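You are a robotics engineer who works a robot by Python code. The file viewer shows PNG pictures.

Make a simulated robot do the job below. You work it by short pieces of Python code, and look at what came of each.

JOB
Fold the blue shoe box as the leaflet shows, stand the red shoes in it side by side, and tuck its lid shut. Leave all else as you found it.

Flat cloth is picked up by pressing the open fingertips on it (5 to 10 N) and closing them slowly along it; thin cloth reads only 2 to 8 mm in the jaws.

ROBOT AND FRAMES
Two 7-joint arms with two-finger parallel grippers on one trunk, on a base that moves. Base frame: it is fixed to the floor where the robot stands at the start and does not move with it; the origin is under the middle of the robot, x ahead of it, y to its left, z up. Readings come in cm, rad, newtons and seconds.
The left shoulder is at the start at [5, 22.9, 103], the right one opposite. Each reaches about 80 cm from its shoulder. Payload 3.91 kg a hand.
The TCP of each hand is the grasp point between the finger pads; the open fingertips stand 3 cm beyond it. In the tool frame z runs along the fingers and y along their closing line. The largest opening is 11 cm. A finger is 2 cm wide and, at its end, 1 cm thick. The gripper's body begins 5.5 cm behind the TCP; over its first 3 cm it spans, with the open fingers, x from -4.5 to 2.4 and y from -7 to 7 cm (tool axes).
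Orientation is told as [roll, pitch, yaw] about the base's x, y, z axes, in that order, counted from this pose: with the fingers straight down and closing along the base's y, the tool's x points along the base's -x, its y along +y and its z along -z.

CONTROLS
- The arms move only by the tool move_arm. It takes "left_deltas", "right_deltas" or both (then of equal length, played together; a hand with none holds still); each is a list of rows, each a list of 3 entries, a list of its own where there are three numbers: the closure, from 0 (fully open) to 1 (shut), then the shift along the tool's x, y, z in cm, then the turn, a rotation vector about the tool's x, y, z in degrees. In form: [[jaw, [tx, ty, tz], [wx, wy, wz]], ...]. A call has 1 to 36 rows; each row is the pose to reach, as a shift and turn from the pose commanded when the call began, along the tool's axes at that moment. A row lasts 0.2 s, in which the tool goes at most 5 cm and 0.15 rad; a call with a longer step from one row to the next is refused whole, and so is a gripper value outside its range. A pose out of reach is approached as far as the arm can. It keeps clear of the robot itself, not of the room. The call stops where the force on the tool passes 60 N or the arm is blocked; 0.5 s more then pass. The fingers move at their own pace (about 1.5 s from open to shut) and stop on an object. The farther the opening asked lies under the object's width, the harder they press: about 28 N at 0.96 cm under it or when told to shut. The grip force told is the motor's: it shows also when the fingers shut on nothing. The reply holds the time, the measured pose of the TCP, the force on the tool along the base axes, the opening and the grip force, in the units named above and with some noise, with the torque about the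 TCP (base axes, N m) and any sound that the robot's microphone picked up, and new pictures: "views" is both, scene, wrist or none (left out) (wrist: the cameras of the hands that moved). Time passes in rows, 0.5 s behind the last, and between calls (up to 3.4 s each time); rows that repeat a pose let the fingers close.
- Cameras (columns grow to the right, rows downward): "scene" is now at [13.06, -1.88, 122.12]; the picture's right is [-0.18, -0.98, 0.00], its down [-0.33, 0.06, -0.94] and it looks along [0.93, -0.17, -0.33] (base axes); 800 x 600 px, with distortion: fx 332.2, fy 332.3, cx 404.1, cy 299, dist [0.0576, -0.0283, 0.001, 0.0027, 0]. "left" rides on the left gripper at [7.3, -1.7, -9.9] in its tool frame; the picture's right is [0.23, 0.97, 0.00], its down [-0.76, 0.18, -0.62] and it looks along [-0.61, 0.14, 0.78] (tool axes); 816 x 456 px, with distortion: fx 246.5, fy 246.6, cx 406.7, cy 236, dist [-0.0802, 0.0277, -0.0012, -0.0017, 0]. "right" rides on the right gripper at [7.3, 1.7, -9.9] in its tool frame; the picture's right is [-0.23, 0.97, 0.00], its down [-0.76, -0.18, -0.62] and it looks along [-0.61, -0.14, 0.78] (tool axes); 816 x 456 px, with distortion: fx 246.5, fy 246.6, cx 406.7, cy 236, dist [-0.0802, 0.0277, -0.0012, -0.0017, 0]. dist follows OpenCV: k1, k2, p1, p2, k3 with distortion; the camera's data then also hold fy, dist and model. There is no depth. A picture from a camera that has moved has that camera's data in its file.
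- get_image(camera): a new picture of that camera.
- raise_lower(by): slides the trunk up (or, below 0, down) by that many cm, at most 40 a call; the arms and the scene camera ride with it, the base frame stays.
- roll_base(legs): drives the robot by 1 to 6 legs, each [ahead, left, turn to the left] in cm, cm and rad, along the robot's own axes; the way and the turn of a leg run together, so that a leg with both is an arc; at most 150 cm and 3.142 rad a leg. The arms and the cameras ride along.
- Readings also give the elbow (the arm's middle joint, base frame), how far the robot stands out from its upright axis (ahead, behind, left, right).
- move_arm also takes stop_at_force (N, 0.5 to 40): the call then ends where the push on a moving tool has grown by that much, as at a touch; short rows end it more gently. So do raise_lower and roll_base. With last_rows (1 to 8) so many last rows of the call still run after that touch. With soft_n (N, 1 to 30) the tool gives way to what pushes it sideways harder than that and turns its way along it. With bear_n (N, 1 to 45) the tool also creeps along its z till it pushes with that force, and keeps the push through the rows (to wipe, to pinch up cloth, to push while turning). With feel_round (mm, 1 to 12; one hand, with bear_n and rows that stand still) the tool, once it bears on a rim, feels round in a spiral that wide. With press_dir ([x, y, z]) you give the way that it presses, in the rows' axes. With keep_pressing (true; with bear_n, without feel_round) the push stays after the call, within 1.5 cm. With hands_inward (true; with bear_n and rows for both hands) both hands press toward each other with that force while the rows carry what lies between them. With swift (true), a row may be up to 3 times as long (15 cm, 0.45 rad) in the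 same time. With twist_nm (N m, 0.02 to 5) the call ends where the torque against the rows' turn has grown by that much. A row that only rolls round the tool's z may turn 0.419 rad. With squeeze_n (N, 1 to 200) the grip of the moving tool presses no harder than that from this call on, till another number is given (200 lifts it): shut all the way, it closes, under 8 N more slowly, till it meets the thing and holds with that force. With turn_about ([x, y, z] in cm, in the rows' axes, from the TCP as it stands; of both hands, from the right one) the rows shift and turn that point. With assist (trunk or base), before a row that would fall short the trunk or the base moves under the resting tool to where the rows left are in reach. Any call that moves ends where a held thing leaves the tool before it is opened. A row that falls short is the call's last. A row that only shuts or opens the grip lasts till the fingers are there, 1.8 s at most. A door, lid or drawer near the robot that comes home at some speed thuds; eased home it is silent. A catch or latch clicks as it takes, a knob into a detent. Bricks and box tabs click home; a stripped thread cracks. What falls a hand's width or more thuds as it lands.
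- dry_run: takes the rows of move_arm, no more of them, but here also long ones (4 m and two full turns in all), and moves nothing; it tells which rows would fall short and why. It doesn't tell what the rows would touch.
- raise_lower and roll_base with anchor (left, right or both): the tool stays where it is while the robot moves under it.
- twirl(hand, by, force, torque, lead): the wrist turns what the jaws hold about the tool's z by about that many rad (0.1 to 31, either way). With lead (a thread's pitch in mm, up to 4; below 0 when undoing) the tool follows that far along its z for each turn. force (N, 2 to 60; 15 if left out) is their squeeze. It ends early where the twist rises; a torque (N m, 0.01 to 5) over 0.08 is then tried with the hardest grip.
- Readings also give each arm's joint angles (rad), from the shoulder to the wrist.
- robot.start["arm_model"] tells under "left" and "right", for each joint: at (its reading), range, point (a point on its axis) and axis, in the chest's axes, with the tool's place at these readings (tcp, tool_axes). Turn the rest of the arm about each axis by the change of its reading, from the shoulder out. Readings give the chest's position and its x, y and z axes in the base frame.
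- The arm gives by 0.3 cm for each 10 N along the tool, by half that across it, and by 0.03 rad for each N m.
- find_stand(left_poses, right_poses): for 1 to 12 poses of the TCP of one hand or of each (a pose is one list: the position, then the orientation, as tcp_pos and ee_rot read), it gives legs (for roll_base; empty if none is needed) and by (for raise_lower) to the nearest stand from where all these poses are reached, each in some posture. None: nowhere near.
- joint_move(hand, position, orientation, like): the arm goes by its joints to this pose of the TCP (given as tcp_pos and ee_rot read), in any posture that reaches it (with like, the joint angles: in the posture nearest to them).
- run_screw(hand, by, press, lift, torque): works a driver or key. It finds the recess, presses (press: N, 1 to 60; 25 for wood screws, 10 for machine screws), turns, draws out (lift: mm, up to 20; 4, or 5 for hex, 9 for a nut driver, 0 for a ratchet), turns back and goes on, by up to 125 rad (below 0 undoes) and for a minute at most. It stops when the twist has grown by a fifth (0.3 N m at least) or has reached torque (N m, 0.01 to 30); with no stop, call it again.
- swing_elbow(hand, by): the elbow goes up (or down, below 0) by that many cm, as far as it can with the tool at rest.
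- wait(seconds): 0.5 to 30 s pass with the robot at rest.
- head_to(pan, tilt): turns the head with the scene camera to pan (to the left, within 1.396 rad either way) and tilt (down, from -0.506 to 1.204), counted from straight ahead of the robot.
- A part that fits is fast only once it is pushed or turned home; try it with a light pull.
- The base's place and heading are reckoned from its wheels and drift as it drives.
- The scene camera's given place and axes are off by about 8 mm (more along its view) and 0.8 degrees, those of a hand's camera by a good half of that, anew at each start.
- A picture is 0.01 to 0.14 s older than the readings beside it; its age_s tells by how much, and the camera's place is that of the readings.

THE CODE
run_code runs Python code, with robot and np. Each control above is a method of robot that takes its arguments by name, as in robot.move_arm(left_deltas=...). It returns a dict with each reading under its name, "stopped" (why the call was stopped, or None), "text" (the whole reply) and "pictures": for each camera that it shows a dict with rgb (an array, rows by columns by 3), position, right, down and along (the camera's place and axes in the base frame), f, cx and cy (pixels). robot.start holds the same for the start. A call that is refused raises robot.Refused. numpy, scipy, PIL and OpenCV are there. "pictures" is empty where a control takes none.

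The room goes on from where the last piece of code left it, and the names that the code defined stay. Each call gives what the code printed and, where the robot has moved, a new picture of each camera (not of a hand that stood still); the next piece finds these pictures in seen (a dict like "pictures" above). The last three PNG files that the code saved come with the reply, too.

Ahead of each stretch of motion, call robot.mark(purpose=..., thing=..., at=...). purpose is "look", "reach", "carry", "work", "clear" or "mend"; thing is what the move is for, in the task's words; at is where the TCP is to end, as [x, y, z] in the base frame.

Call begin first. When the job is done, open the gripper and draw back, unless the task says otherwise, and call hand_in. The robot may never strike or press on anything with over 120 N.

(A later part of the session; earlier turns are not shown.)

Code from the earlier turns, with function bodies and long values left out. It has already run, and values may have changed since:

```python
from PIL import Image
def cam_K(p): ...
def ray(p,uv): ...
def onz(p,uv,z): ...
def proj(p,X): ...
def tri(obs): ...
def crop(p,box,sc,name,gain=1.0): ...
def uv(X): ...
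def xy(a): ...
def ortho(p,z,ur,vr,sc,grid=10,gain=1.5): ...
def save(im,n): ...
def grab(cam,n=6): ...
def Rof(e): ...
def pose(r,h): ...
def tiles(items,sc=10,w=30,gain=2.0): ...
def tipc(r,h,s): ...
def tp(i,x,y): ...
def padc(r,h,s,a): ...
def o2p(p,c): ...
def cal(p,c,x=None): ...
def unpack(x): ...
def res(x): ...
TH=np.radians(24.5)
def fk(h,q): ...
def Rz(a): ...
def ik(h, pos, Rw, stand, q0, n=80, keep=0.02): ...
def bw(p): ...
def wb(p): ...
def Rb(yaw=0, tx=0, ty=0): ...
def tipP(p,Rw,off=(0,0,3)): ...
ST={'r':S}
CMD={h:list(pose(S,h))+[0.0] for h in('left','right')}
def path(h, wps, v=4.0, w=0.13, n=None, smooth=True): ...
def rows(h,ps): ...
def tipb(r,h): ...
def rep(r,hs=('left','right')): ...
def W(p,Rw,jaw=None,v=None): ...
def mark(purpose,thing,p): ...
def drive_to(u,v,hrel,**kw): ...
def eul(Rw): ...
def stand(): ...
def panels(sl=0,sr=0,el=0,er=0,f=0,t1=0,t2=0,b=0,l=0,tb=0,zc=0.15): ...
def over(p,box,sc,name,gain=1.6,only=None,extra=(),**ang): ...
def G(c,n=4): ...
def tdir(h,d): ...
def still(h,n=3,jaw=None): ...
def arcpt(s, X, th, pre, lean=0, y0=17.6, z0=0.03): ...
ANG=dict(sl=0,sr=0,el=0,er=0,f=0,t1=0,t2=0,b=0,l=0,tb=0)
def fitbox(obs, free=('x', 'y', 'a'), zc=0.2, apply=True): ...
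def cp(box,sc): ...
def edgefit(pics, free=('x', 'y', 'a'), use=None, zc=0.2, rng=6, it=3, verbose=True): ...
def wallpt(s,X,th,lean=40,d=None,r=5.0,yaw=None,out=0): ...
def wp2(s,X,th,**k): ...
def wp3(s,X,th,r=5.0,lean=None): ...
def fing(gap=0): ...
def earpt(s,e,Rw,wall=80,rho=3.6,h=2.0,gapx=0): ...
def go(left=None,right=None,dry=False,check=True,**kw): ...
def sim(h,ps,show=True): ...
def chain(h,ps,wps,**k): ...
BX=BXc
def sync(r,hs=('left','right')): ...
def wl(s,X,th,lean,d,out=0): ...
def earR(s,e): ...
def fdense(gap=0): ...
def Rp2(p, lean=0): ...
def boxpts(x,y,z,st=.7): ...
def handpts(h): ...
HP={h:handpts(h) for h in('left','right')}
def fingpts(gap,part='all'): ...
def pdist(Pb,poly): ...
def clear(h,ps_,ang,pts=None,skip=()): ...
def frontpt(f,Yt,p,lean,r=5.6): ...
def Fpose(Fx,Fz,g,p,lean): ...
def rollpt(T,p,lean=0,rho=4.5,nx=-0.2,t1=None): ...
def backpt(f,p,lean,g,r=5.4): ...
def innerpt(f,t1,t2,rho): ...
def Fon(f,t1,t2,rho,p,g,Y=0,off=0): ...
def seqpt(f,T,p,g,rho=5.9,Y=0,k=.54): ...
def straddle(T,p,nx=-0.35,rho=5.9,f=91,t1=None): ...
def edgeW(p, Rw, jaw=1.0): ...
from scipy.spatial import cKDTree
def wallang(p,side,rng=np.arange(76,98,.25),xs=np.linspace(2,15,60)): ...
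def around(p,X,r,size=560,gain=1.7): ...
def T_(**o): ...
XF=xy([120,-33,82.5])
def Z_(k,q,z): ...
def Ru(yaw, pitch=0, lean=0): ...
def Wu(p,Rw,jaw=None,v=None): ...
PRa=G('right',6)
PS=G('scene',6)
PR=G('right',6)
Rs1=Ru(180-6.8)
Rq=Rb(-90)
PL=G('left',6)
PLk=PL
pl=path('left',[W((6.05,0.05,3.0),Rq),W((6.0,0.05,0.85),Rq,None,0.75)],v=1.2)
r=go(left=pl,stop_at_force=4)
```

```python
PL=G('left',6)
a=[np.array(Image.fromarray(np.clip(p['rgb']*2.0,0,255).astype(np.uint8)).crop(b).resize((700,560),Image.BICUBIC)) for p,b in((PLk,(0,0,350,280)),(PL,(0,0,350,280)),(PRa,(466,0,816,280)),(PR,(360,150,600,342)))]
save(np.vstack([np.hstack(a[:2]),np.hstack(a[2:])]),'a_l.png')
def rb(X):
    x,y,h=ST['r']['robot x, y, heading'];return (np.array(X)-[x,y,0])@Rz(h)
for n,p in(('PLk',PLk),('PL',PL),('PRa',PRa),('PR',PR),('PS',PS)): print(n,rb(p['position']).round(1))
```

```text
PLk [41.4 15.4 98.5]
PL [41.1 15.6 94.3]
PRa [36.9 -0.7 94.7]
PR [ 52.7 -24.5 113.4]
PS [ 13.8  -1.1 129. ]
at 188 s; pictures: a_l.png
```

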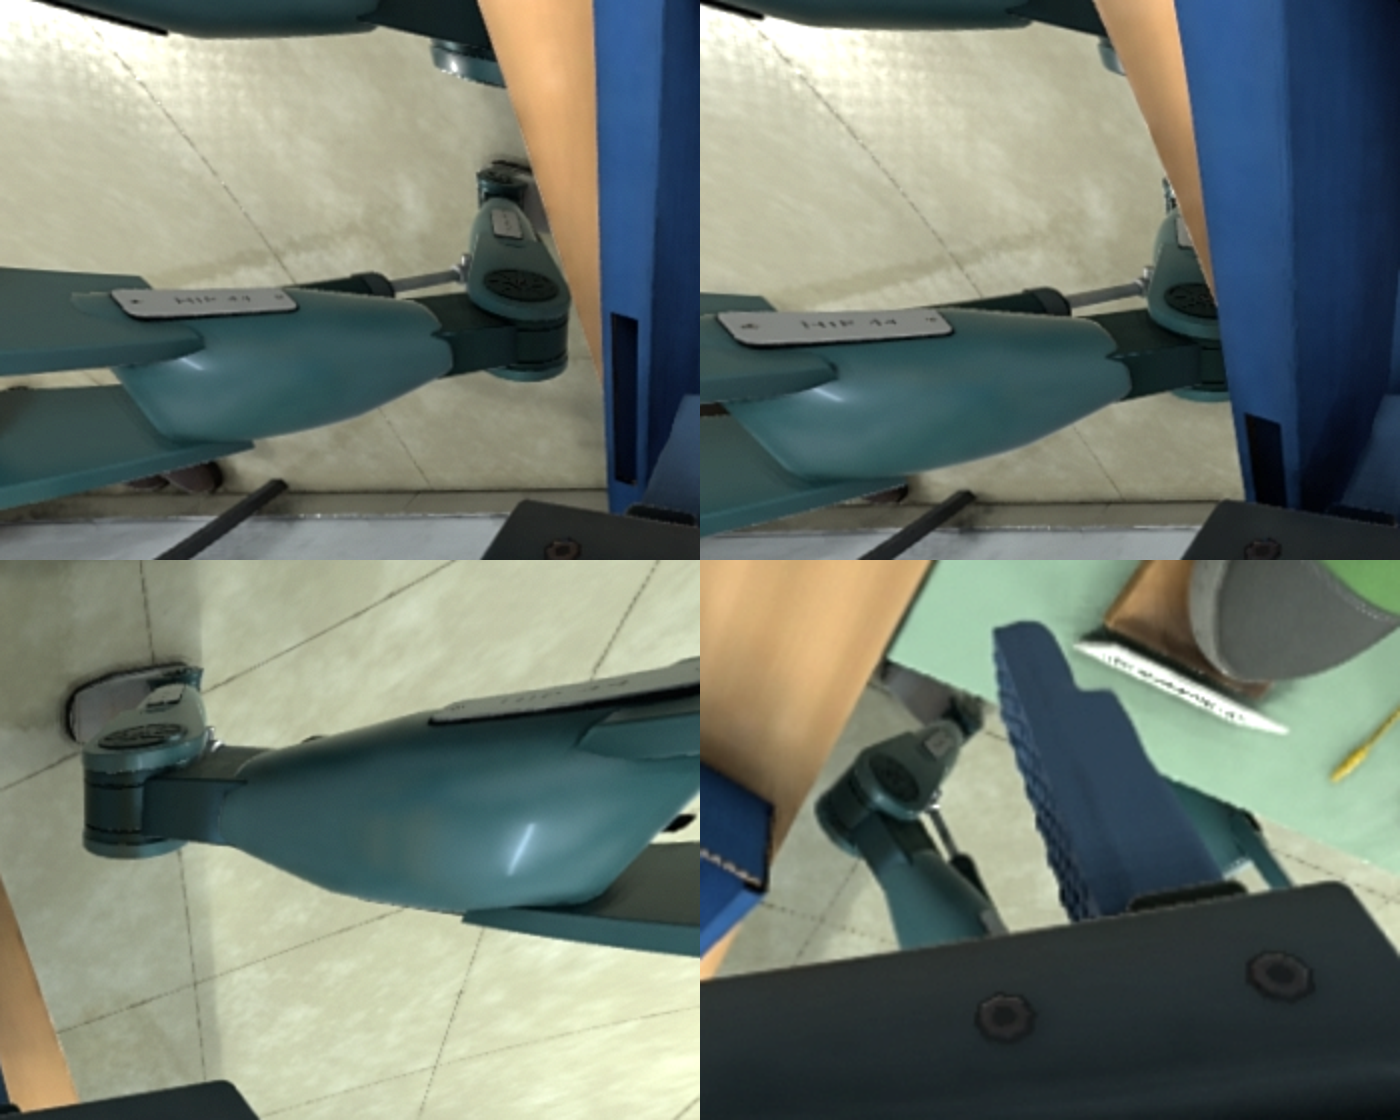

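```python
k=240/700
X,e=tri([(PLk,(277,172)),(PRa,(466+48,125)),(PR,(360+138*k,150+258*k))]);print('knee front',rb(X).round(1),np.round(e,1))
X,e=tri([(PLk,(227,179)),(PRa,(466+111,125))]);print('thigh start',rb(X).round(1),np.round(e,1))
X,e=tri([(PLk,(127,222)),(PRa,(466+290,92))]);print('right plate tip',rb(X).round(1),np.round(e,1))
X,e=tri([(PLk,(101,172)),(PRa,(466+233,177))]);print('left plate tip',rb(X).round(1),np.round(e,1))
# where the knee-like thing at the foot of the scene picture lies
d=ray(PS,(365,572))[0]
for z in (10,30,50,70): print(z,rb(PS['position']+d*(z-PS['position'][2])/d[2]).round(1))
crop(PLk,(0,0,350,330),3,'a_l.png',2.2)
```

```text
knee front [30.8  2.4 74.8] [0.9 3.1 2.5]
thigh start [29.6  3.7 81.7] [0.6 0.6]
right plate tip [26.6  2.2 86.3] [0.1 0.1]
left plate tip [26.   5.2 85.8] [0. 0.]
10 [35.2  9.5 10. ]
30 [31.6  7.7 30. ]
50 [28.   5.9 50. ]
70 [24.4  4.2 70. ]
at 188 s; pictures: a_l.png
```

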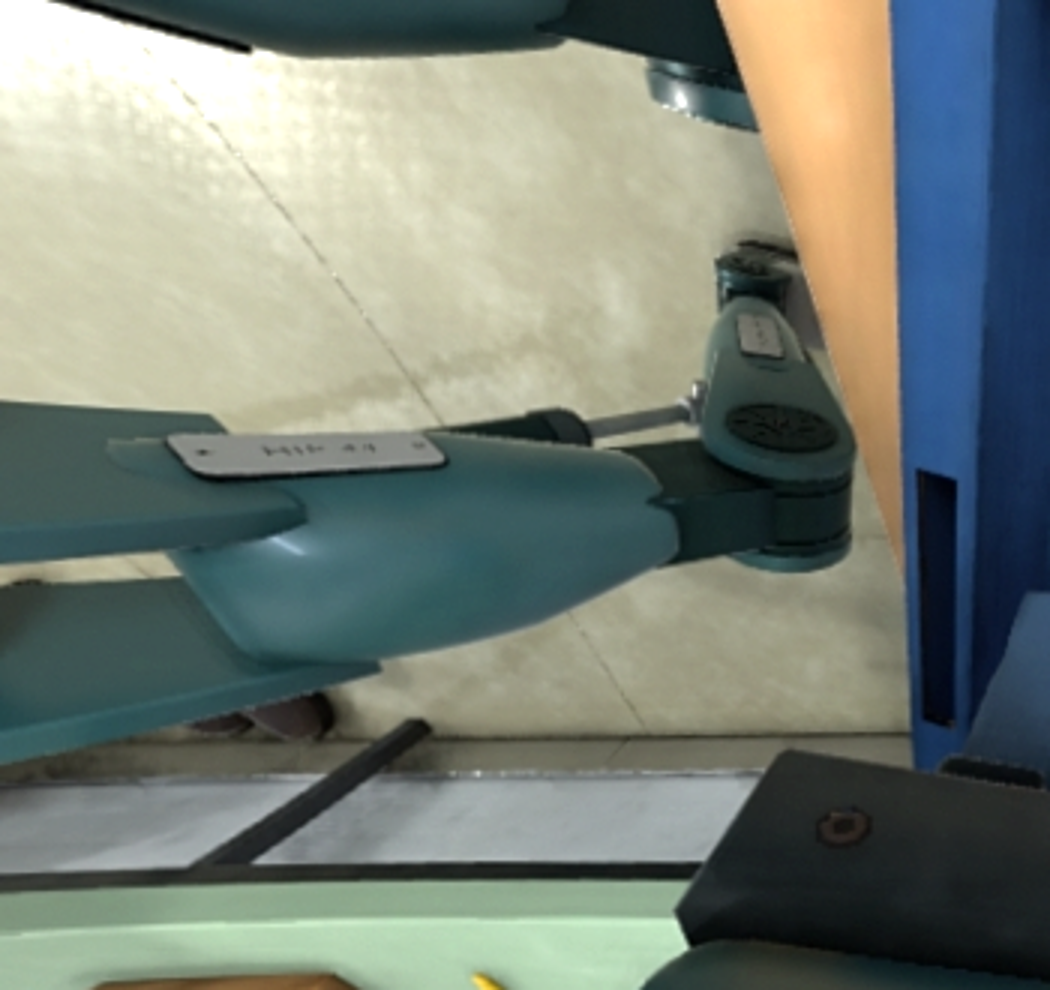

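```python
X,e=tri([(PRa,(466+48,125)),(PR,(360+138*k,150+258*k))]);print('left knee front',rb(X).round(1),np.round(e,1));KN=rb(X)
X,e=tri([(PRa,(466+72,88)),(PR,(360+190*k,150+218*k))]);print('left knee cap',rb(X).round(1),np.round(e,1))
print('foot toe',rb(onz(PRa,(466+33,75),2)[0]).round(1),'right ankle',rb(onz(PLk,(250,85),6)[0]).round(1))
def ony(p,q,y):
    d=ray(p,q)[0];o=rb(p['position']);d=rb(p['position']+d)-o;return (o+d*(y-o[1])/d[1]).round(1)
for y in (-KN[1],):
    print([ony(PLk,q,y) for q in[(283,172),(226,178),(170,190),(110,200)]])
    print('plates',ony(PLk,(101,172),y+4.5),ony(PLk,(127,222),y-4.5),ony(PLk,(0,180),y+4.5))
print(robot.start['text'])
```

```text
left knee front [22.5 11.1 56.4] [0.4 0.4]
left knee cap [15.7  8.8 46.2] [0.3 0.3]
foot toe [ 9.  11.7  2. ] right ankle [-6.1 -8.7  6. ]
[array([ 22.9, -11.1,  52.6]), array([ 15.5, -11.1,  59.3]), array([ 10.9, -11.1,  66. ]), array([  7. , -11.1,  70.9])]
plates [ 8.1 -6.6 70.9] [  6.6 -15.6  70.1] [ 4.9 -6.6 75.7]
time: 0.0
left_tcp_pos: [44.38, 19.09, 95.77]
left_ee_rot: [0.002, 0.001, -0.001]
left_ft_force: [-0.2, -0.7, 0.2]
left_moment: [-0.01, 0.03, -0.01]
left_finger_gap: 11.02
left_gripper_force: 0.1
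left_joint angles: [1.491, 0.717, -1.08, 1.789, 1.606, -2.011, 1.065]
left_elbow: [29.75, 42.0, 102.17]
right_tcp_pos: [36.79, -19.49, 96.16]
right_ee_rot: [-0.001, -0.002, 0.0]
right_ft_force: [-0.3, 0.7, 0.4]
right_moment: [-0.01, 0.02, 0.01]
right_finger_gap: 11.02
right_gripper_force: 0.1
right_joint angles: [1.482, 0.84, -1.031, 2.086, -1.379, 2.011, -1.868]
right_elbow: [26.86, -44.79, 102.35]
trunk travel left (down, up): [-25.0, 25.3]
robot x, y, heading: [0.07, -0.07, 0.001]
stands out: [49.0, 29.5, 49.1, 51.7]
chest position: [0.08, 0.07, 102.92]
chest axes: [[1.0, 0.0, 0.0], [0.0, 1.0, 0.0], [0.0, 0.0, 1.0]]
head pan, tilt: [-0.183, 0.342]
at 188 s; pictures: none, as the robot has not moved
```

```python
t0=wb(CMD['left'][0]+3*CMD['left'][1][:,2]);print(t0)
Rl=Rb(-90,-45,0)
pl=[(CMD['left'][0],CMD['left'][1],1-6.1/11)]
pl=chain('left',pl,[W(t0+[0.05,0,4],Rq,1-6.15/11),W(t0+[0,0.5,8.5],Rq,1-6.2/11),W((3,9,12.5),Rb(-90,-22,0),1-4.5/11),W((-0.5,17,13.5),Rl,1-2.8/11)],v=3.5)
sim('left',pl[::2]+pl[-1:])
mark('clear','near red shoe',pl[-1][0])
r=go(left=pl)
PS=G('scene',6)
over(PS,(250,260,430,460),5,'a_s.png',gain=2,only=['base','top','sidel','sider','lid'],**ANG)
```

```text
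[6.053 0.371 1.09 ]
[6.1 0.4 1.1] [ 1.08  0.48 -1.33  1.71  1.14 -1.63 -0.35] 0.0 [ 68.   3. 102.]
[6.1 0.6 8. ] [ 1.18  0.49 -1.25  1.78  1.26 -1.76 -0.32] 0.0 [ 69.   3. 105.]
[ 5.1  3.6 11.3] [ 1.14  0.68 -1.11  1.92  1.38 -1.68 -0.38] 0.001 [ 67.   9. 105.]
[ 2.7  9.7 12.6] [ 0.97  1.03 -0.93  2.06  1.59 -1.46 -0.6 ] 0.0 [ 62.  18. 106.]
[ 0.6 14.6 13.2] [ 0.74  1.33 -0.8   2.06  1.93 -1.2  -0.96] 0.0 [ 55.  25. 110.]
[-0.5 17.  13.5] [ 0.62  1.47 -0.77  2.02  2.16 -1.11 -1.22] 0.001 [ 52.  26. 112.]
t 191.1 stopped: None []
  left tip [-0.46 17.17 13.54] F [-0.  -0.6  0.3] gap 2.79 0.1 elb [ 53.  26. 112.] q [ 0.61  1.45 -0.74  2.01  2.14 -1.12 -1.2 ]
at 191 s; pictures: scene, left, a_s.png
```

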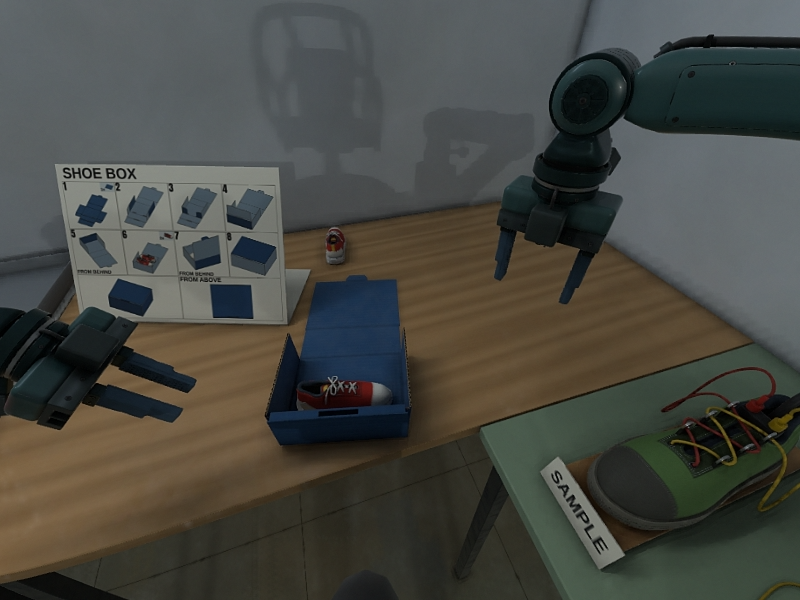

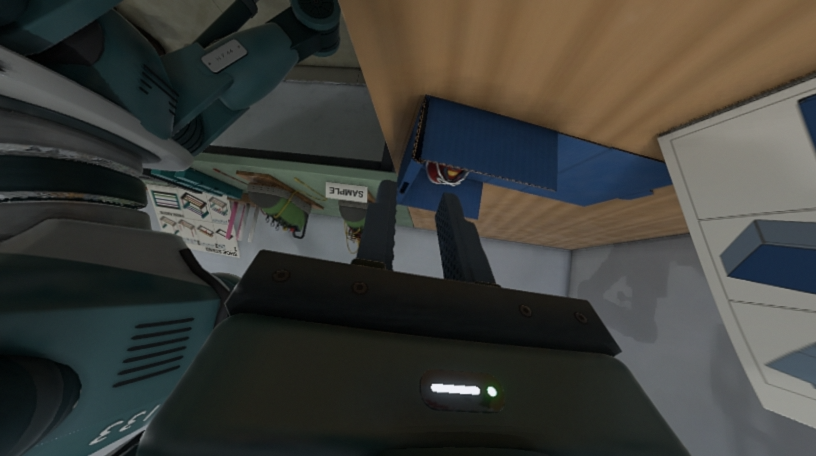

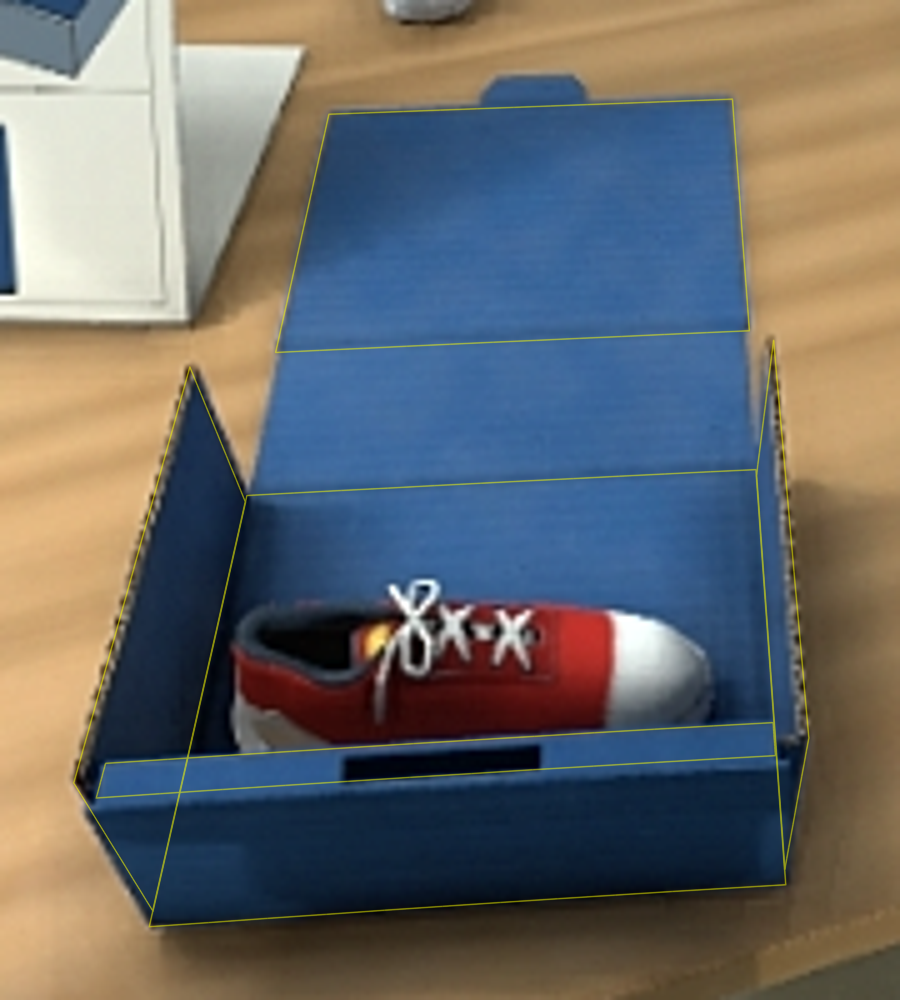

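```python
sync(ST['r'])
def standuv(u,v,h,z=114.8): p=xy([u,v,0]);return [p[0],p[1],TH+np.radians(h),z]
def simS(h,ps,S,q,show=True,lab=''):
    for p,Rm,j in ps:
        q,e,el=ik(h,p,Rm,S,q)
        if show: print(lab,wb(p+3*Rm[:,2]).round(1),q.round(2),round(e,3),uv(el).round(0))
    return q
SB=(39,-16.8,27)
q={h:ST['r'][h+'_joint angles'] for h in('left','right')}
for t in np.linspace(0,1,6)[1:]:
    S=standuv(*(np.array([27.9,-22.2,-16.65])*(1-t)+np.array(SB)*t))
    for h in q: q[h]=simS(h,[tuple(CMD[h])],S,q[h],lab=h,show=t>.55)
Rs2=Ru(-8,18)@Rz(np.pi)
print('finger dir',uv(Rs2[:,2]).round(2),'cam',uv(Rs2[:,0]).round(2))
ps=path('right',[Wu((95,-43,18),Ru(-15,10)@Rz(np.pi),0.3),Wu((115,-32.3,9),Rs2),Wu((118,-32.7,1.1),Rs2)])
q2=simS('right',ps[::3]+ps[-1:],S,q['right'])
Rpl=Rz(BX['a']-np.pi/2-TH)@Ru(0,18)@Rz(np.pi)
ps2=chain('right',ps,[Wu((113,-33,10),Rs2),W((14,0,11),Rpl),W((12.8,1.8,1.4),Rpl)])[len(ps):]
q2=simS('right',ps2[::3]+ps2[-1:],S,q2)
q2=simS('right',[W((25,0,12),Rp2(-10)),W((38.5,0,2),Rp2(-22)),W((38.5,0,1),Rp2(15)),W((37.5,0,1.5),Rp2(48)),W((27,0,19),Rp2(35)),W((14,0,22),Rp2(20))],S,q2)
```

```text
left [-0.5 17.2 13.5] [ 0.92  0.68 -0.93  1.89  1.79 -1.43 -0.95] 0.0 [ 53.  26. 100.]
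right [  9.3 -26.5  20.9] [ 2.38  1.71 -2.01  2.25  1.73 -1.92 -1.46] 0.0 [ 47. -71. 112.]
left [-0.5 17.2 13.5] [ 0.97  0.49 -1.01  1.84  1.75 -1.46 -0.95] 0.0 [ 53.  25. 100.]
right [  9.3 -26.5  20.9] [ 1.95  2.06 -1.49  2.37  1.76 -1.99 -1.56] 0.0 [ 46. -69. 110.]
left [-0.5 17.2 13.5] [ 1.01  0.32 -1.09  1.78  1.74 -1.49 -0.96] 0.0 [ 52.  25. 100.]
right [  9.3 -26.5  20.9] [ 1.8   2.45 -1.28  2.42  1.79 -1.99 -1.76] 0.0 [ 44. -64. 110.]
finger dir [ 0.31 -0.04 -0.95] cam [ 0.94 -0.13  0.31]
 [ 12.5 -24.3  20.9] [ 1.78  2.31 -1.32  2.38  1.75 -1.94 -1.75] 0.0 [ 48. -65. 111.]
 [ 22.  -17.6  19.9] [ 1.74  1.94 -1.44  2.21  1.61 -1.8  -1.85] 0.0 [ 59. -66. 113.]
 [ 30.8 -10.7  18.2] [ 1.69  1.62 -1.52  1.95  1.48 -1.65 -2.06] 0.0 [ 68. -62. 115.]
 [39.5 -2.2 15.5] [ 1.63  1.29 -1.59  1.59  1.4  -1.48 -2.15] 0.0 [ 77. -56. 115.]
 [47.1  4.9 10.6] [ 1.53  0.97 -1.62  1.15  1.36 -1.28 -2.3 ] 0.0 [ 82. -48. 114.]
 [51.6  5.9  1.1] [ 1.35  0.74 -1.62  0.67  1.44 -1.05 -2.53] 0.001 [ 84. -41. 109.]
 [51.6  5.9  1.1] [ 1.35  0.74 -1.62  0.67  1.44 -1.05 -2.53] 0.001 [ 84. -41. 109.]
 [49.9  5.3  5.3] [ 1.43  0.87 -1.64  0.93  1.39 -1.14 -2.41] 0.0 [ 83. -45. 112.]
 [44.   3.6 10.2] [ 1.55  1.05 -1.66  1.35  1.3  -1.32 -2.02] 0.0 [ 81. -50. 114.]
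 [36.1  2.1 10.6] [ 1.57  1.14 -1.67  1.69  1.24 -1.51 -1.43] 0.0 [ 79. -53. 115.]
 [27.4  0.8 10.8] [ 1.56  1.18 -1.66  1.96  1.29 -1.69 -0.85] 0.0 [ 79. -54. 114.]
 [19.6  0.  11. ] [ 1.54  1.16 -1.64  2.14  1.42 -1.79 -0.29] 0.001 [ 79. -53. 114.]
 [14.4 -0.  11. ] [ 1.52  1.13 -1.62  2.22  1.55 -1.81  0.19] 0.0 [ 79. -52. 114.]
 [12.8  1.8  1.4] [ 1.33  1.01 -1.74  2.12  1.35 -1.62  0.3 ] 0.0 [ 81. -49. 110.]
 [12.8  1.8  1.4] [ 1.33  1.01 -1.74  2.12  1.35 -1.62  0.3 ] 0.0 [ 81. -49. 110.]
 [25.  0. 12.] [ 1.52  1.31 -1.55  1.82  1.71 -1.6  -0.34] 0.0 [ 76. -57. 114.]
 [38.5 -0.   2. ] [ 1.34  0.8  -1.61  0.61  1.84 -1.66 -1.06] 0.0 [ 83. -43. 109.]
 [38.5 -0.   1. ] [ 1.39  1.18 -1.73  1.55  1.24 -1.13 -0.36] 0.0 [ 78. -54. 112.]
 [37.5  0.   1.5] [ 1.26  1.23 -1.84  1.92  0.34 -1.21  0.33] 0.0 [ 77. -55. 111.]
 [27. -0. 19.] [ 1.65  1.4  -1.57  2.35  1.02 -1.67  0.06] 0.0 [ 74. -59. 115.]
 [14.  0. 22.] [ 1.75  1.29 -1.37  2.51  1.58 -1.87  0.33] 0.022 [ 76. -56. 117.]
at 191 s; pictures: none, as the robot has not moved
```

```python
Ra=Ru(-22,8)@Rz(np.pi)
pr=path('right',[Wu((82,-47,19),Ra,1-7.8/11)],v=4)
qq=sim('right',pr[-1:])[-1][0]
for t in np.linspace(0,1,6)[1:]:
    S=standuv(*(np.array([27.9,-22.2,-16.65])*(1-t)+np.array(SB)*t));qq=simS('right',pr[-1:],S,qq)
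mark('reach','far red shoe',Wu((118,-32.7,1.1),Rs2)[0])
r=go(right=pr)
r=drive_to(*SB,anchor='both')
print(r['text'])
```

```text
[ 20.2 -16.9  19. ] [ 1.86  0.25 -1.89  1.16  1.81 -1.39 -2.19] 0.0 [ 53. -60. 123.]
 [ 20.2 -16.9  19. ] [ 1.94  0.58 -1.94  1.49  1.77 -1.38 -2.05] 0.0 [ 55. -63. 124.]
 [ 20.2 -16.9  19. ] [ 2.04  0.9  -2.01  1.76  1.71 -1.41 -1.95] 0.0 [ 57. -66. 123.]
 [ 20.2 -16.9  19. ] [ 2.16  1.24 -2.07  1.99  1.63 -1.52 -1.89] 0.0 [ 58. -67. 121.]
 [ 20.2 -16.9  19. ] [ 2.29  1.62 -2.06  2.17  1.54 -1.74 -1.9 ] 0.0 [ 59. -67. 114.]
 [ 20.2 -16.9  19. ] [ 2.33  2.01 -1.89  2.32  1.47 -2.01 -1.98] 0.0 [ 60. -64. 107.]
t 192.7 stopped: None []
  right tip [ 20.12 -16.83  19.14] F [-0.1 -0.1  0.9] gap 7.85 0.0 elb [ 53. -60. 123.] q [ 1.86  0.26 -1.88  1.16  1.8  -1.4  -2.19]
None [ 39.132 -17.196   0.   ] 26.55053954615635
time: 199.4
left_tcp_pos: [67.9, 22.81, 95.77]
left_ee_rot: [0.0, -0.781, -1.405]
left_ft_force: [-0.3, 0.5, -0.6]
left_moment: [0.0, -0.03, -0.02]
left_finger_gap: 2.79
left_gripper_force: 0.1
left_joint angles: [1.038, 0.323, -1.124, 1.766, 1.761, -1.461, -0.97]
left_elbow: [38.12, 44.61, 100.49]
right_tcp_pos: [93.66, -9.37, 101.97]
right_ee_rot: [-0.001, 0.138, -3.109]
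right_ft_force: [-1.0, -0.5, 0.8]
right_moment: [0.0, -0.01, 0.0]
right_finger_gap: 7.85
right_gripper_force: 0.0
right_joint angles: [2.29, 2.002, -1.859, 2.318, 1.478, -1.986, -1.972]
right_elbow: [81.22, -34.13, 107.33]
trunk travel left (down, up): [-37.0, 13.3]
robot x, y, heading: [42.74, 0.58, 0.891]
stands out: [47.5, 29.5, 37.4, 58.0]
chest position: [42.63, 0.52, 115.05]
chest axes: [[0.6283, 0.7779, 0.0003], [-0.7779, 0.6283, 0.0002], [0.0, -0.0003, 1.0]]
head pan, tilt: [0.0, 0.719]
at 199 s; pictures: scene, right, left
```

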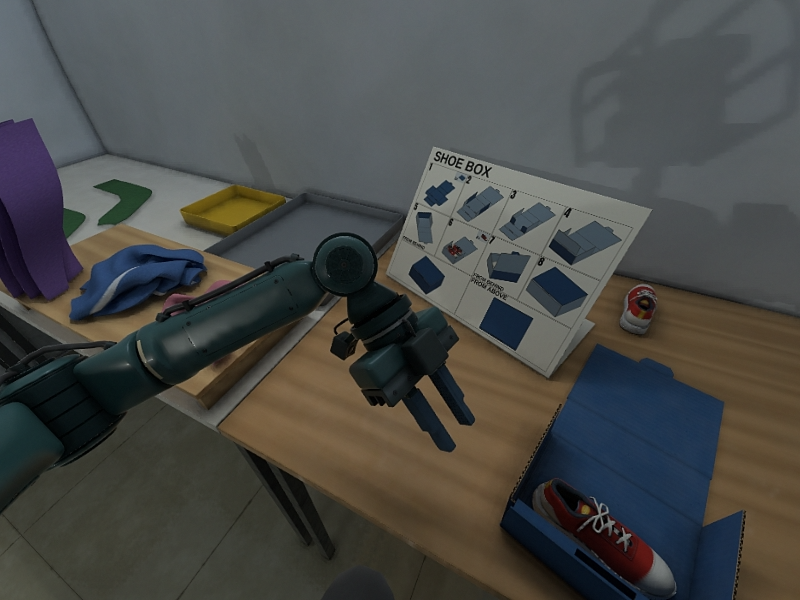

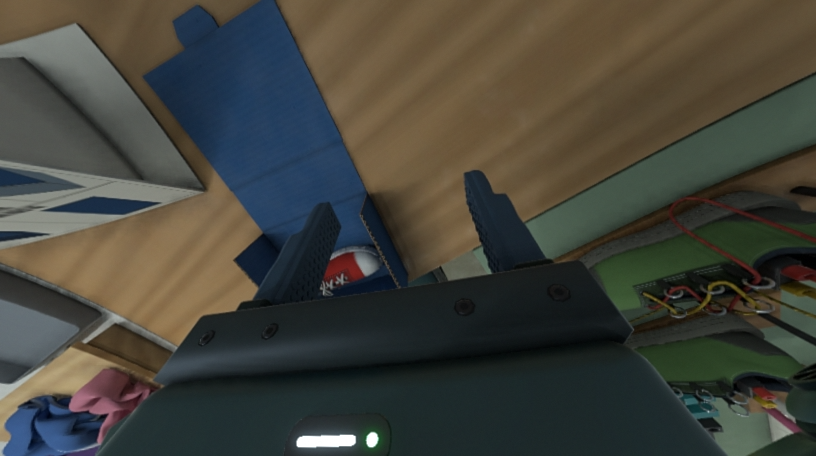

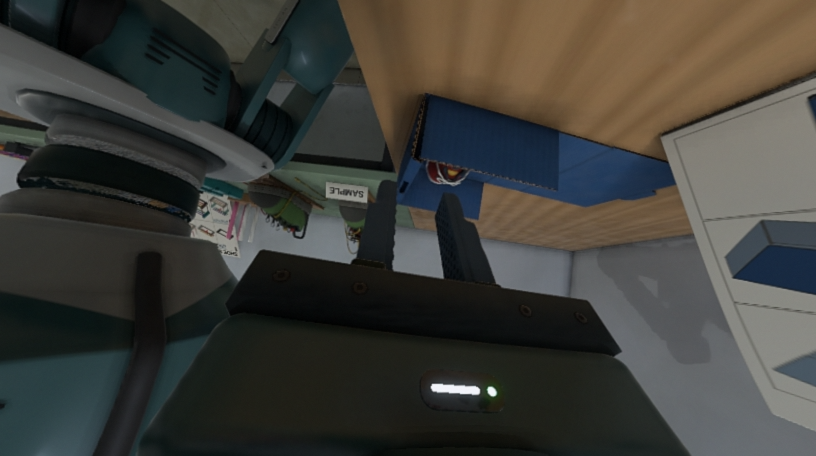

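```python
PSa=PS;PS=G('scene',6);PR=G('right',6);PL=G('left',6)
BXa=dict(o=BX['o'].copy(),a=BX['a'])
U2={'lid':[(1,2),(3,0)],'back':[(3,0)],'lidend':[(2,3)],'front':[(0,1)]}
edgefit([PS],use=U2,free=('x','y','a'),rng=8)
edgefit([PR],use={'lid':[(1,2),(3,0)],'back':[(1,2),(3,0)],'lidend':[(2,3)]},free=('x','y','a'),rng=8)
edgefit([PS,PR],use=U2,free=('x','y','a'),rng=8)
over(PS,(480,260,780,600),3,'a_s.png',gain=2,**ANG)
over(PR,(120,0,440,310),3,'a_r.png',gain=2,**ANG)
VW={'PS':PS,'PSa':PSa};AR={k:around(p,XF,9.5,600) for k,p in VW.items()}
save(np.hstack([a[0] for a in AR.values()]),'a_l.png')
```

```text
n 61 rms 0.39 uv [ 66.5  -25.74  79.87] rel -14.61 {'sl': 87.0, 'sr': 85.0, 'el': 90.0, 'er': 90.0, 'f': 90.0, 't1': 90.0, 't2': 89.0}
n 55 rms 0.31 uv [ 66.73 -26.    79.87] rel -14.61 {'sl': 87.0, 'sr': 85.0, 'el': 90.0, 'er': 90.0, 'f': 90.0, 't1': 90.0, 't2': 89.0}
n 110 rms 0.94 uv [ 66.72 -25.85  79.87] rel -14.67 {'sl': 87.0, 'sr': 85.0, 'el': 90.0, 'er': 90.0, 'f': 90.0, 't1': 90.0, 't2': 89.0}
at 199 s; pictures: a_s.png, a_r.png, a_l.png
```

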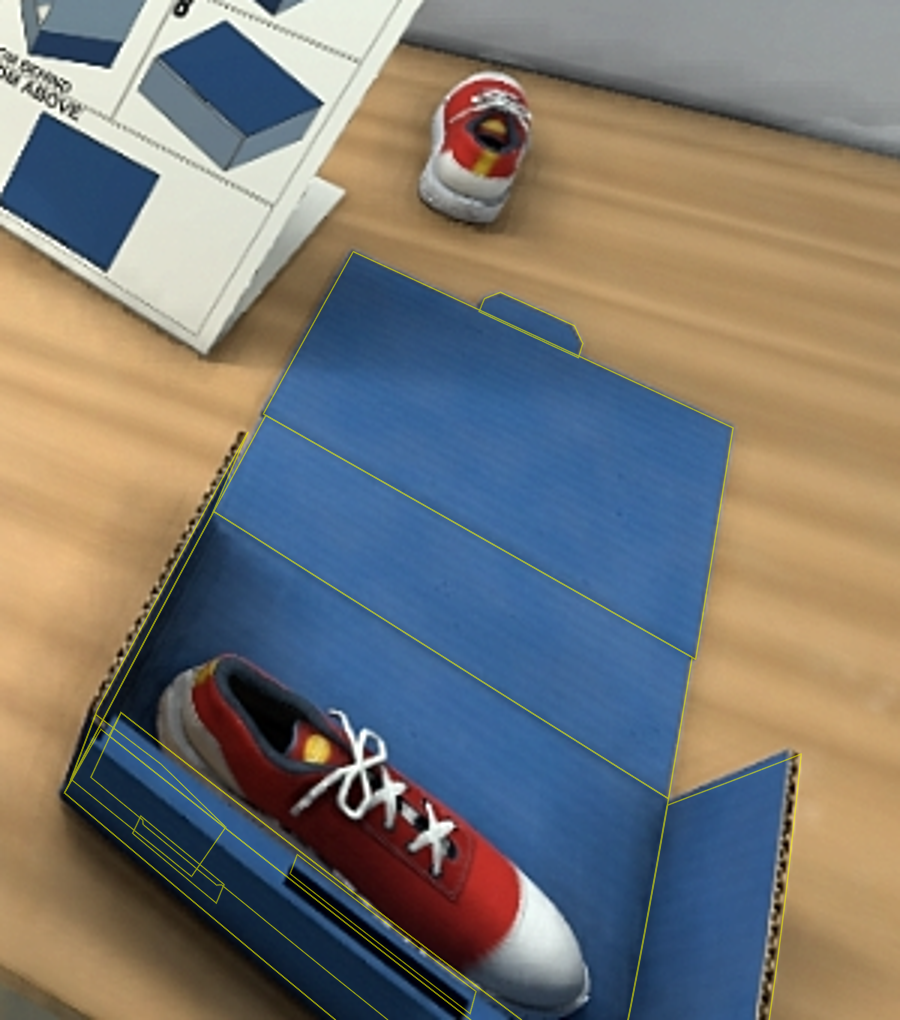

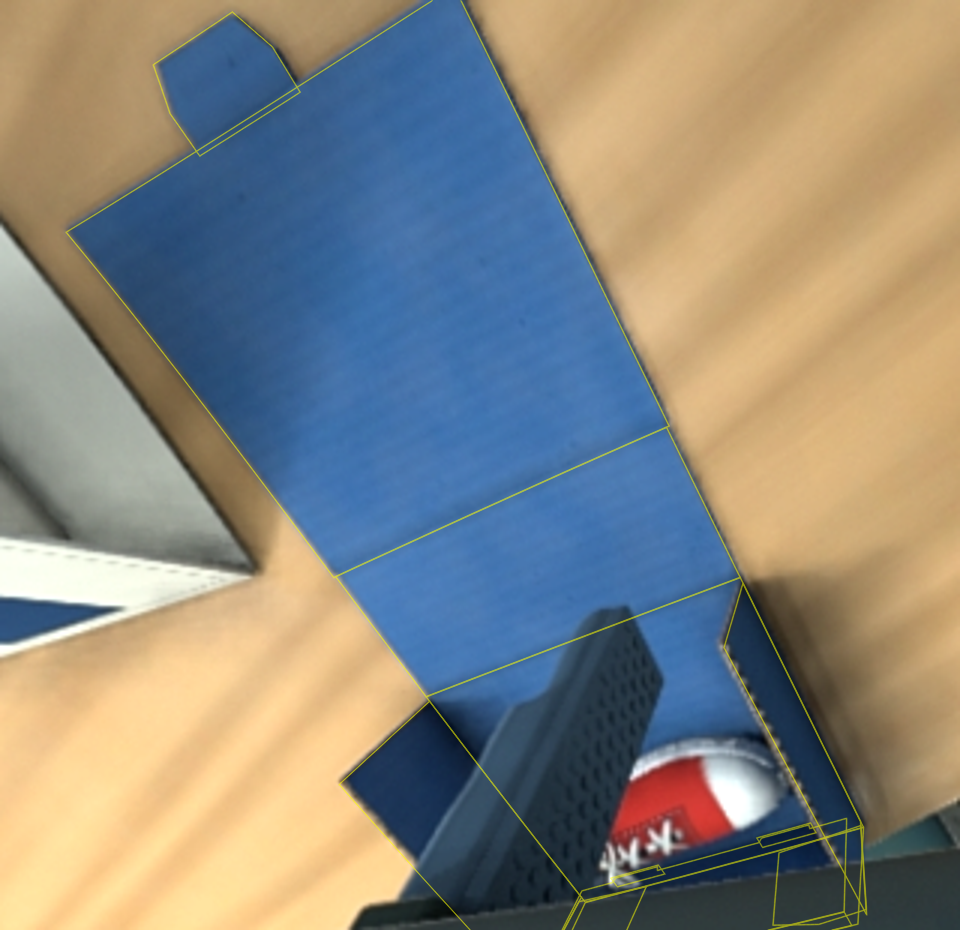

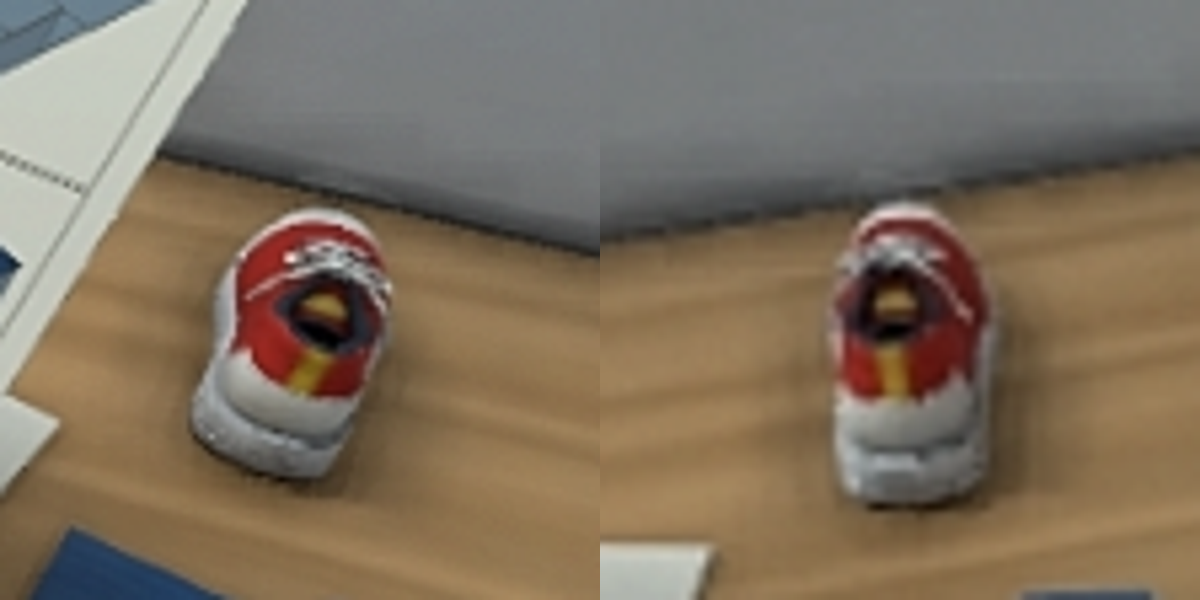

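```python
X,e=tri([(PS,(652,210)),(PSa,(279,167))]);print('leaflet top corner',uv(X).round(1),e);LT=X
LB=xy([94.7,-19.6,79.87])
print('heel',Z_('PS',(255,470),0),'collar',Z_('PS',(320,350),5.9),'toe',Z_('PS',(322,210),2.6))
Rs2=Ru(-8,18)@Rz(np.pi)
pr=path('right',[Wu((100,-42,16),Ru(-15,13)@Rz(np.pi),1-7.8/11),Wu((112,-34.5,10.5),Rs2),Wu((115.7,-32.9,8.3),Rs2,None,2.5)],v=4)
def leafclear(ps,h='right'):
    L_=LB+np.linspace(0,1,30)[:,None]*(LT-LB)
    return [round(float(cKDTree(p[0]+HP[h]@p[1].T).query(L_)[0].min()),1) for p in ps]
print(leafclear(pr))
mark('reach','far red shoe',Wu((118,-33.2,1.1),Rs2)[0])
r=go(right=pr)
PR=G('right',6)
save(ortho(PR,79.87+1.2,(108,131),(-42,-24),34,grid=2,gain=1.7),'a_r.png')
```

```text
leaflet top corner [107.7 -24.2 106.5] [0.013339727848362242, 0.013339727848385585]
heel [112.7  -32.19  79.87] collar [112.7  -31.83  85.77] toe [126.86 -33.84  82.47]
[24.4, 21.3, 18.2, 15.3, 12.6, 9.9, 7.1, 4.9, 3.3, 3.0, 3.8]
t 202.1 stopped: None []
  right tip [49.12  5.67  8.29] F [-0.   0.4 -0.3] gap 7.85 0.1 elb [ 83. -46. 116.] q [ 1.64  0.86 -1.96  0.98  1.58 -1.09 -2.37]
at 202 s; pictures: scene, right, a_r.png
```

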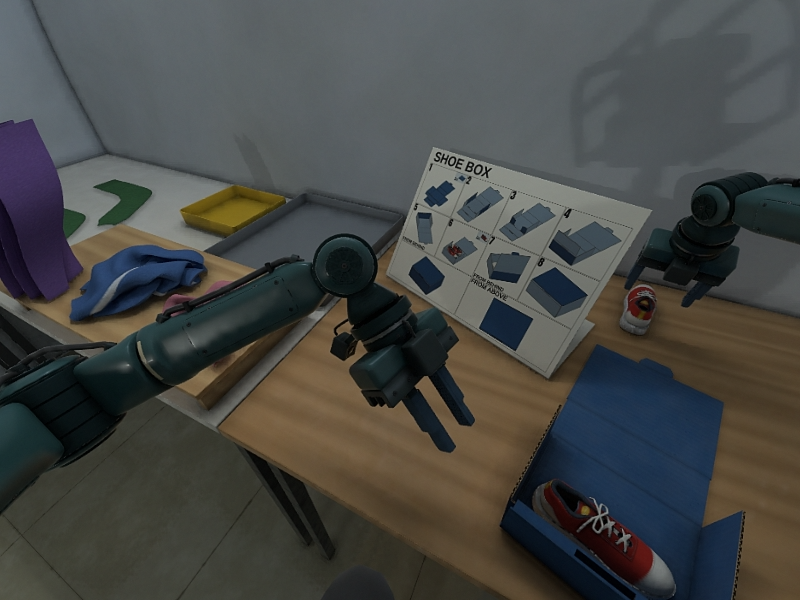

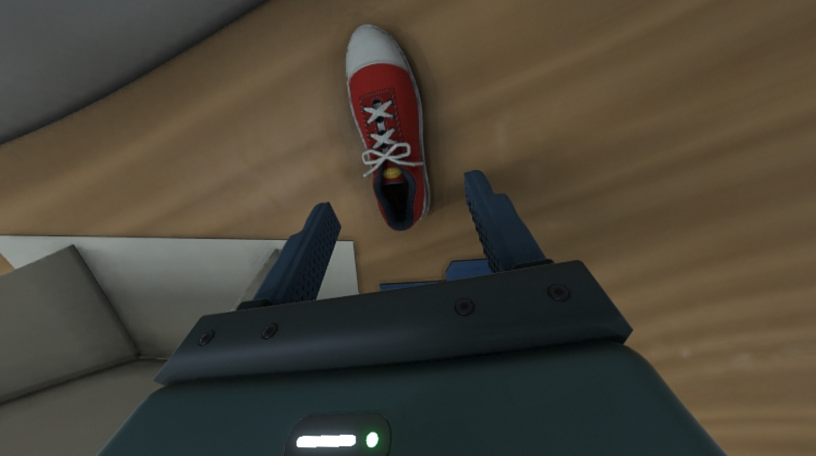

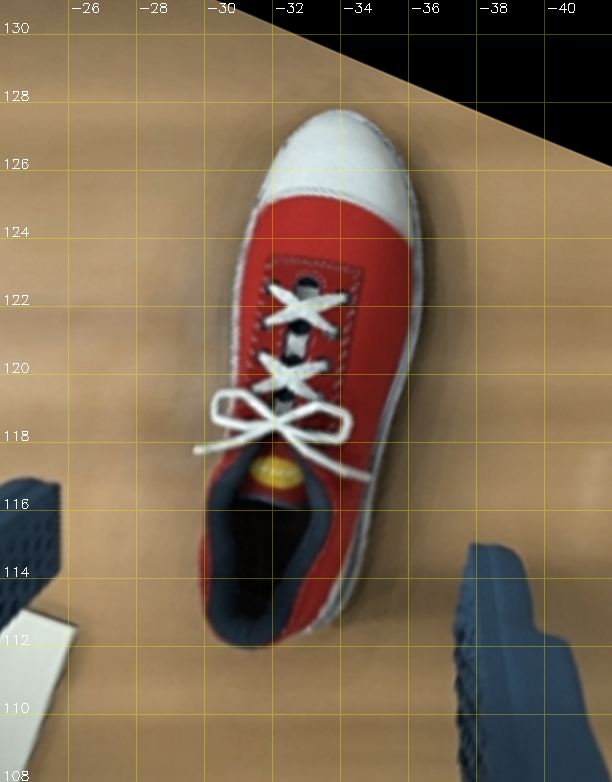

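```python
sync(ST['r'],['right'])
pr=path('right',[Wu((117.4,-32.85,4.8),Rs2,1-7.8/11),Wu((118.7,-32.97,0.9),Rs2,1-7.2/11)],v=2.3)
pr+=[(pr[-1][0],Rs2,0.72)]
print(leafclear(pr))
mark('reach','far red shoe',pr[-1][0])
r=go(right=pr,squeeze_n=18)
print(uv(pose(r,'right')[0]+3*Rs2[:,2]))
PR=G('right',6)
save(ortho(PR,79.87+1.2,(108,131),(-42,-24),34,grid=2,gain=1.7),'a_r.png')
```

```text
[3.8, 3.8, 3.8, 4.0, 4.0]
t 204.7 stopped: None []
  right tip [52.12  6.34  1.46] F [-2.4 -2.   6.2] gap 4.88 16.0 elb [ 84. -39. 111.] q [ 1.41  0.65 -1.86  0.55  1.66 -0.99 -2.6 ]
[118.724 -32.903  81.327]
at 205 s; pictures: scene, right, a_r.png
```

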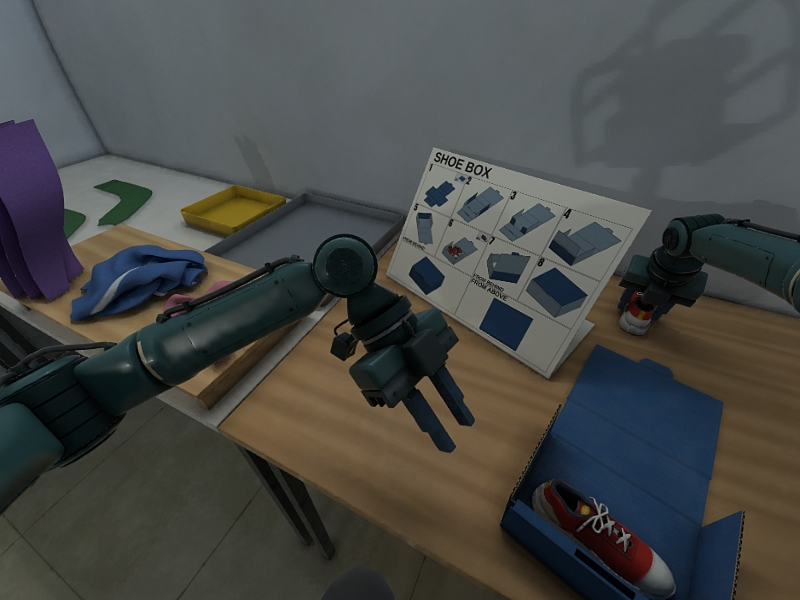

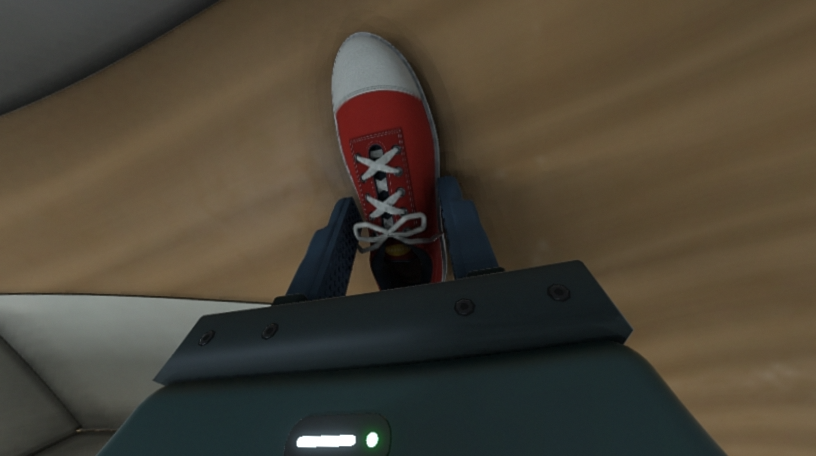

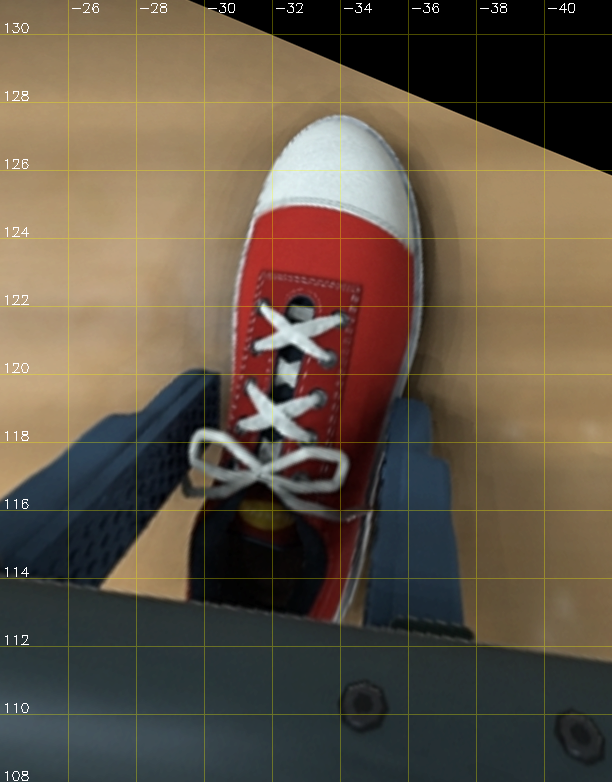

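```python
sync(ST['r'],['right'])
Rpl=Rz(BX['a']-np.pi/2-TH)@Ru(0,18)@Rz(np.pi)
def Rs_(y): return Ru(y,18)@Rz(np.pi)
pr=path('right',[Wu((117,-33.8,5),Rs_(-8),None,2.5),Wu((107,-38.5,9.5),Rs_(-18)),Wu((95,-38,11.5),Rs_(-52)),W((17,0.5,11.5),Rs_(-94)),W((13.4,1.4,10.5),Rpl),W((13.0,1.45,8.0),Rpl,None,2.5)],v=4)
print(len(pr),leafclear(pr))
pl_,Rl_=pose(ST['r'],'left');trl=cKDTree(pl_+HP['left']@Rl_.T)
print([round(float(trl.query(p[0]+HP['right']@p[1].T)[0].min()),1) for p in pr[-5:]])
for p in pr[3::2]: print(wb(p[0]+3*p[1][:,2]).round(1),'toe',wb(p[0]+3*p[1][:,2]+9*np.r_[p[1][:2,0],0]/np.linalg.norm(p[1][:2,0])).round(1))
sim('right',pr[::3]+pr[-1:]);go(right=pr,dry=True)
```

```text
18 [4.2, 4.7, 5.3, 6.0, 7.1, 7.5, 8.1, 8.7, 9.1, 9.4, 9.6, 9.8, 10.2, 10.8, 11.8, 13.2, 14.2, 13.5]
[17.3, 15.3, 13.5, 12.2, 11.6]
[44.6 -0.5  8.7] toe [53.6 -0.6  8.7]
[39.3 -3.2 10.2] toe [48.1 -5.  10.2]
[34.3 -4.5 11.2] toe [42.4 -8.4 11.2]
[29.5 -4.4 11.5] toe [ 36.3 -10.2  11.5]
[24.9 -2.9 11.5] toe [ 30.1 -10.2  11.5]
[20.4 -0.7 11.5] toe [23.6 -9.1 11.5]
[15.5  0.9 11.3] toe [16.5 -8.  11.3]
[13.   1.4  8. ] toe [13.  -7.6  8. ]
[51.5  5.8  3.5] [ 1.48  0.73 -1.88  0.7   1.63 -1.02 -2.52] 0.0 [ 84. -42. 112.]
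[44.6 -0.5  8.7] [ 1.73  1.11 -1.99  1.37  1.42 -1.15 -2.1 ] 0.0 [ 79. -53. 117.]
[36.7 -4.  10.8] [ 1.84  1.3  -2.01  1.76  1.29 -1.37 -1.59] 0.0 [ 76. -57. 117.]
[29.5 -4.4 11.5] [ 1.86  1.32 -2.    1.98  1.31 -1.56 -1.05] 0.001 [ 75. -58. 117.]
[22.7 -1.8 11.5] [ 1.84  1.2  -1.98  2.09  1.43 -1.67 -0.47] 0.0 [ 78. -55. 118.]
[15.5  0.9 11.3] [ 1.8   1.06 -1.94  2.16  1.6  -1.68  0.11] 0.0 [ 80. -51. 118.]
[13.   1.4  8. ] [ 1.72  1.01 -1.97  2.18  1.57 -1.6   0.3 ] 0.0 [ 81. -50. 117.]
dry 18 every row is in reach
at 205 s; pictures: scene
```

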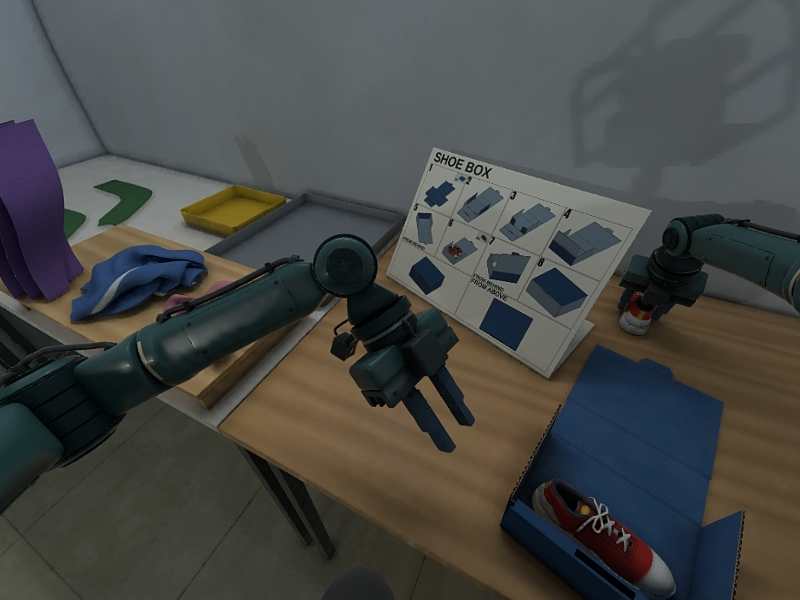

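```python
mark('carry','far red shoe',W((12.75,1.45,1.75),Rpl)[0])
r=go(right=pr)
PR=G('right',6);PS=G('scene',6)
edgefit([PR],use={'lid':[(1,2),(3,0)],'back':[(1,2),(3,0)],'lidend':[(2,3)]},free=('x','y'),rng=8,it=2) if False else None
over(PR,(0,0,750,400),1.7,'a_r.png',gain=2,**ANG)
```

```text
t 208.7 stopped: None []
  right tip [12.95  1.24  7.94] F [ 0.4  0.3 -0.3] gap 4.57 16.6 elb [ 81. -50. 118.] q [ 1.77  1.02 -2.03  2.19  1.59 -1.57  0.3 ]
at 209 s; pictures: scene, right, a_r.png
```

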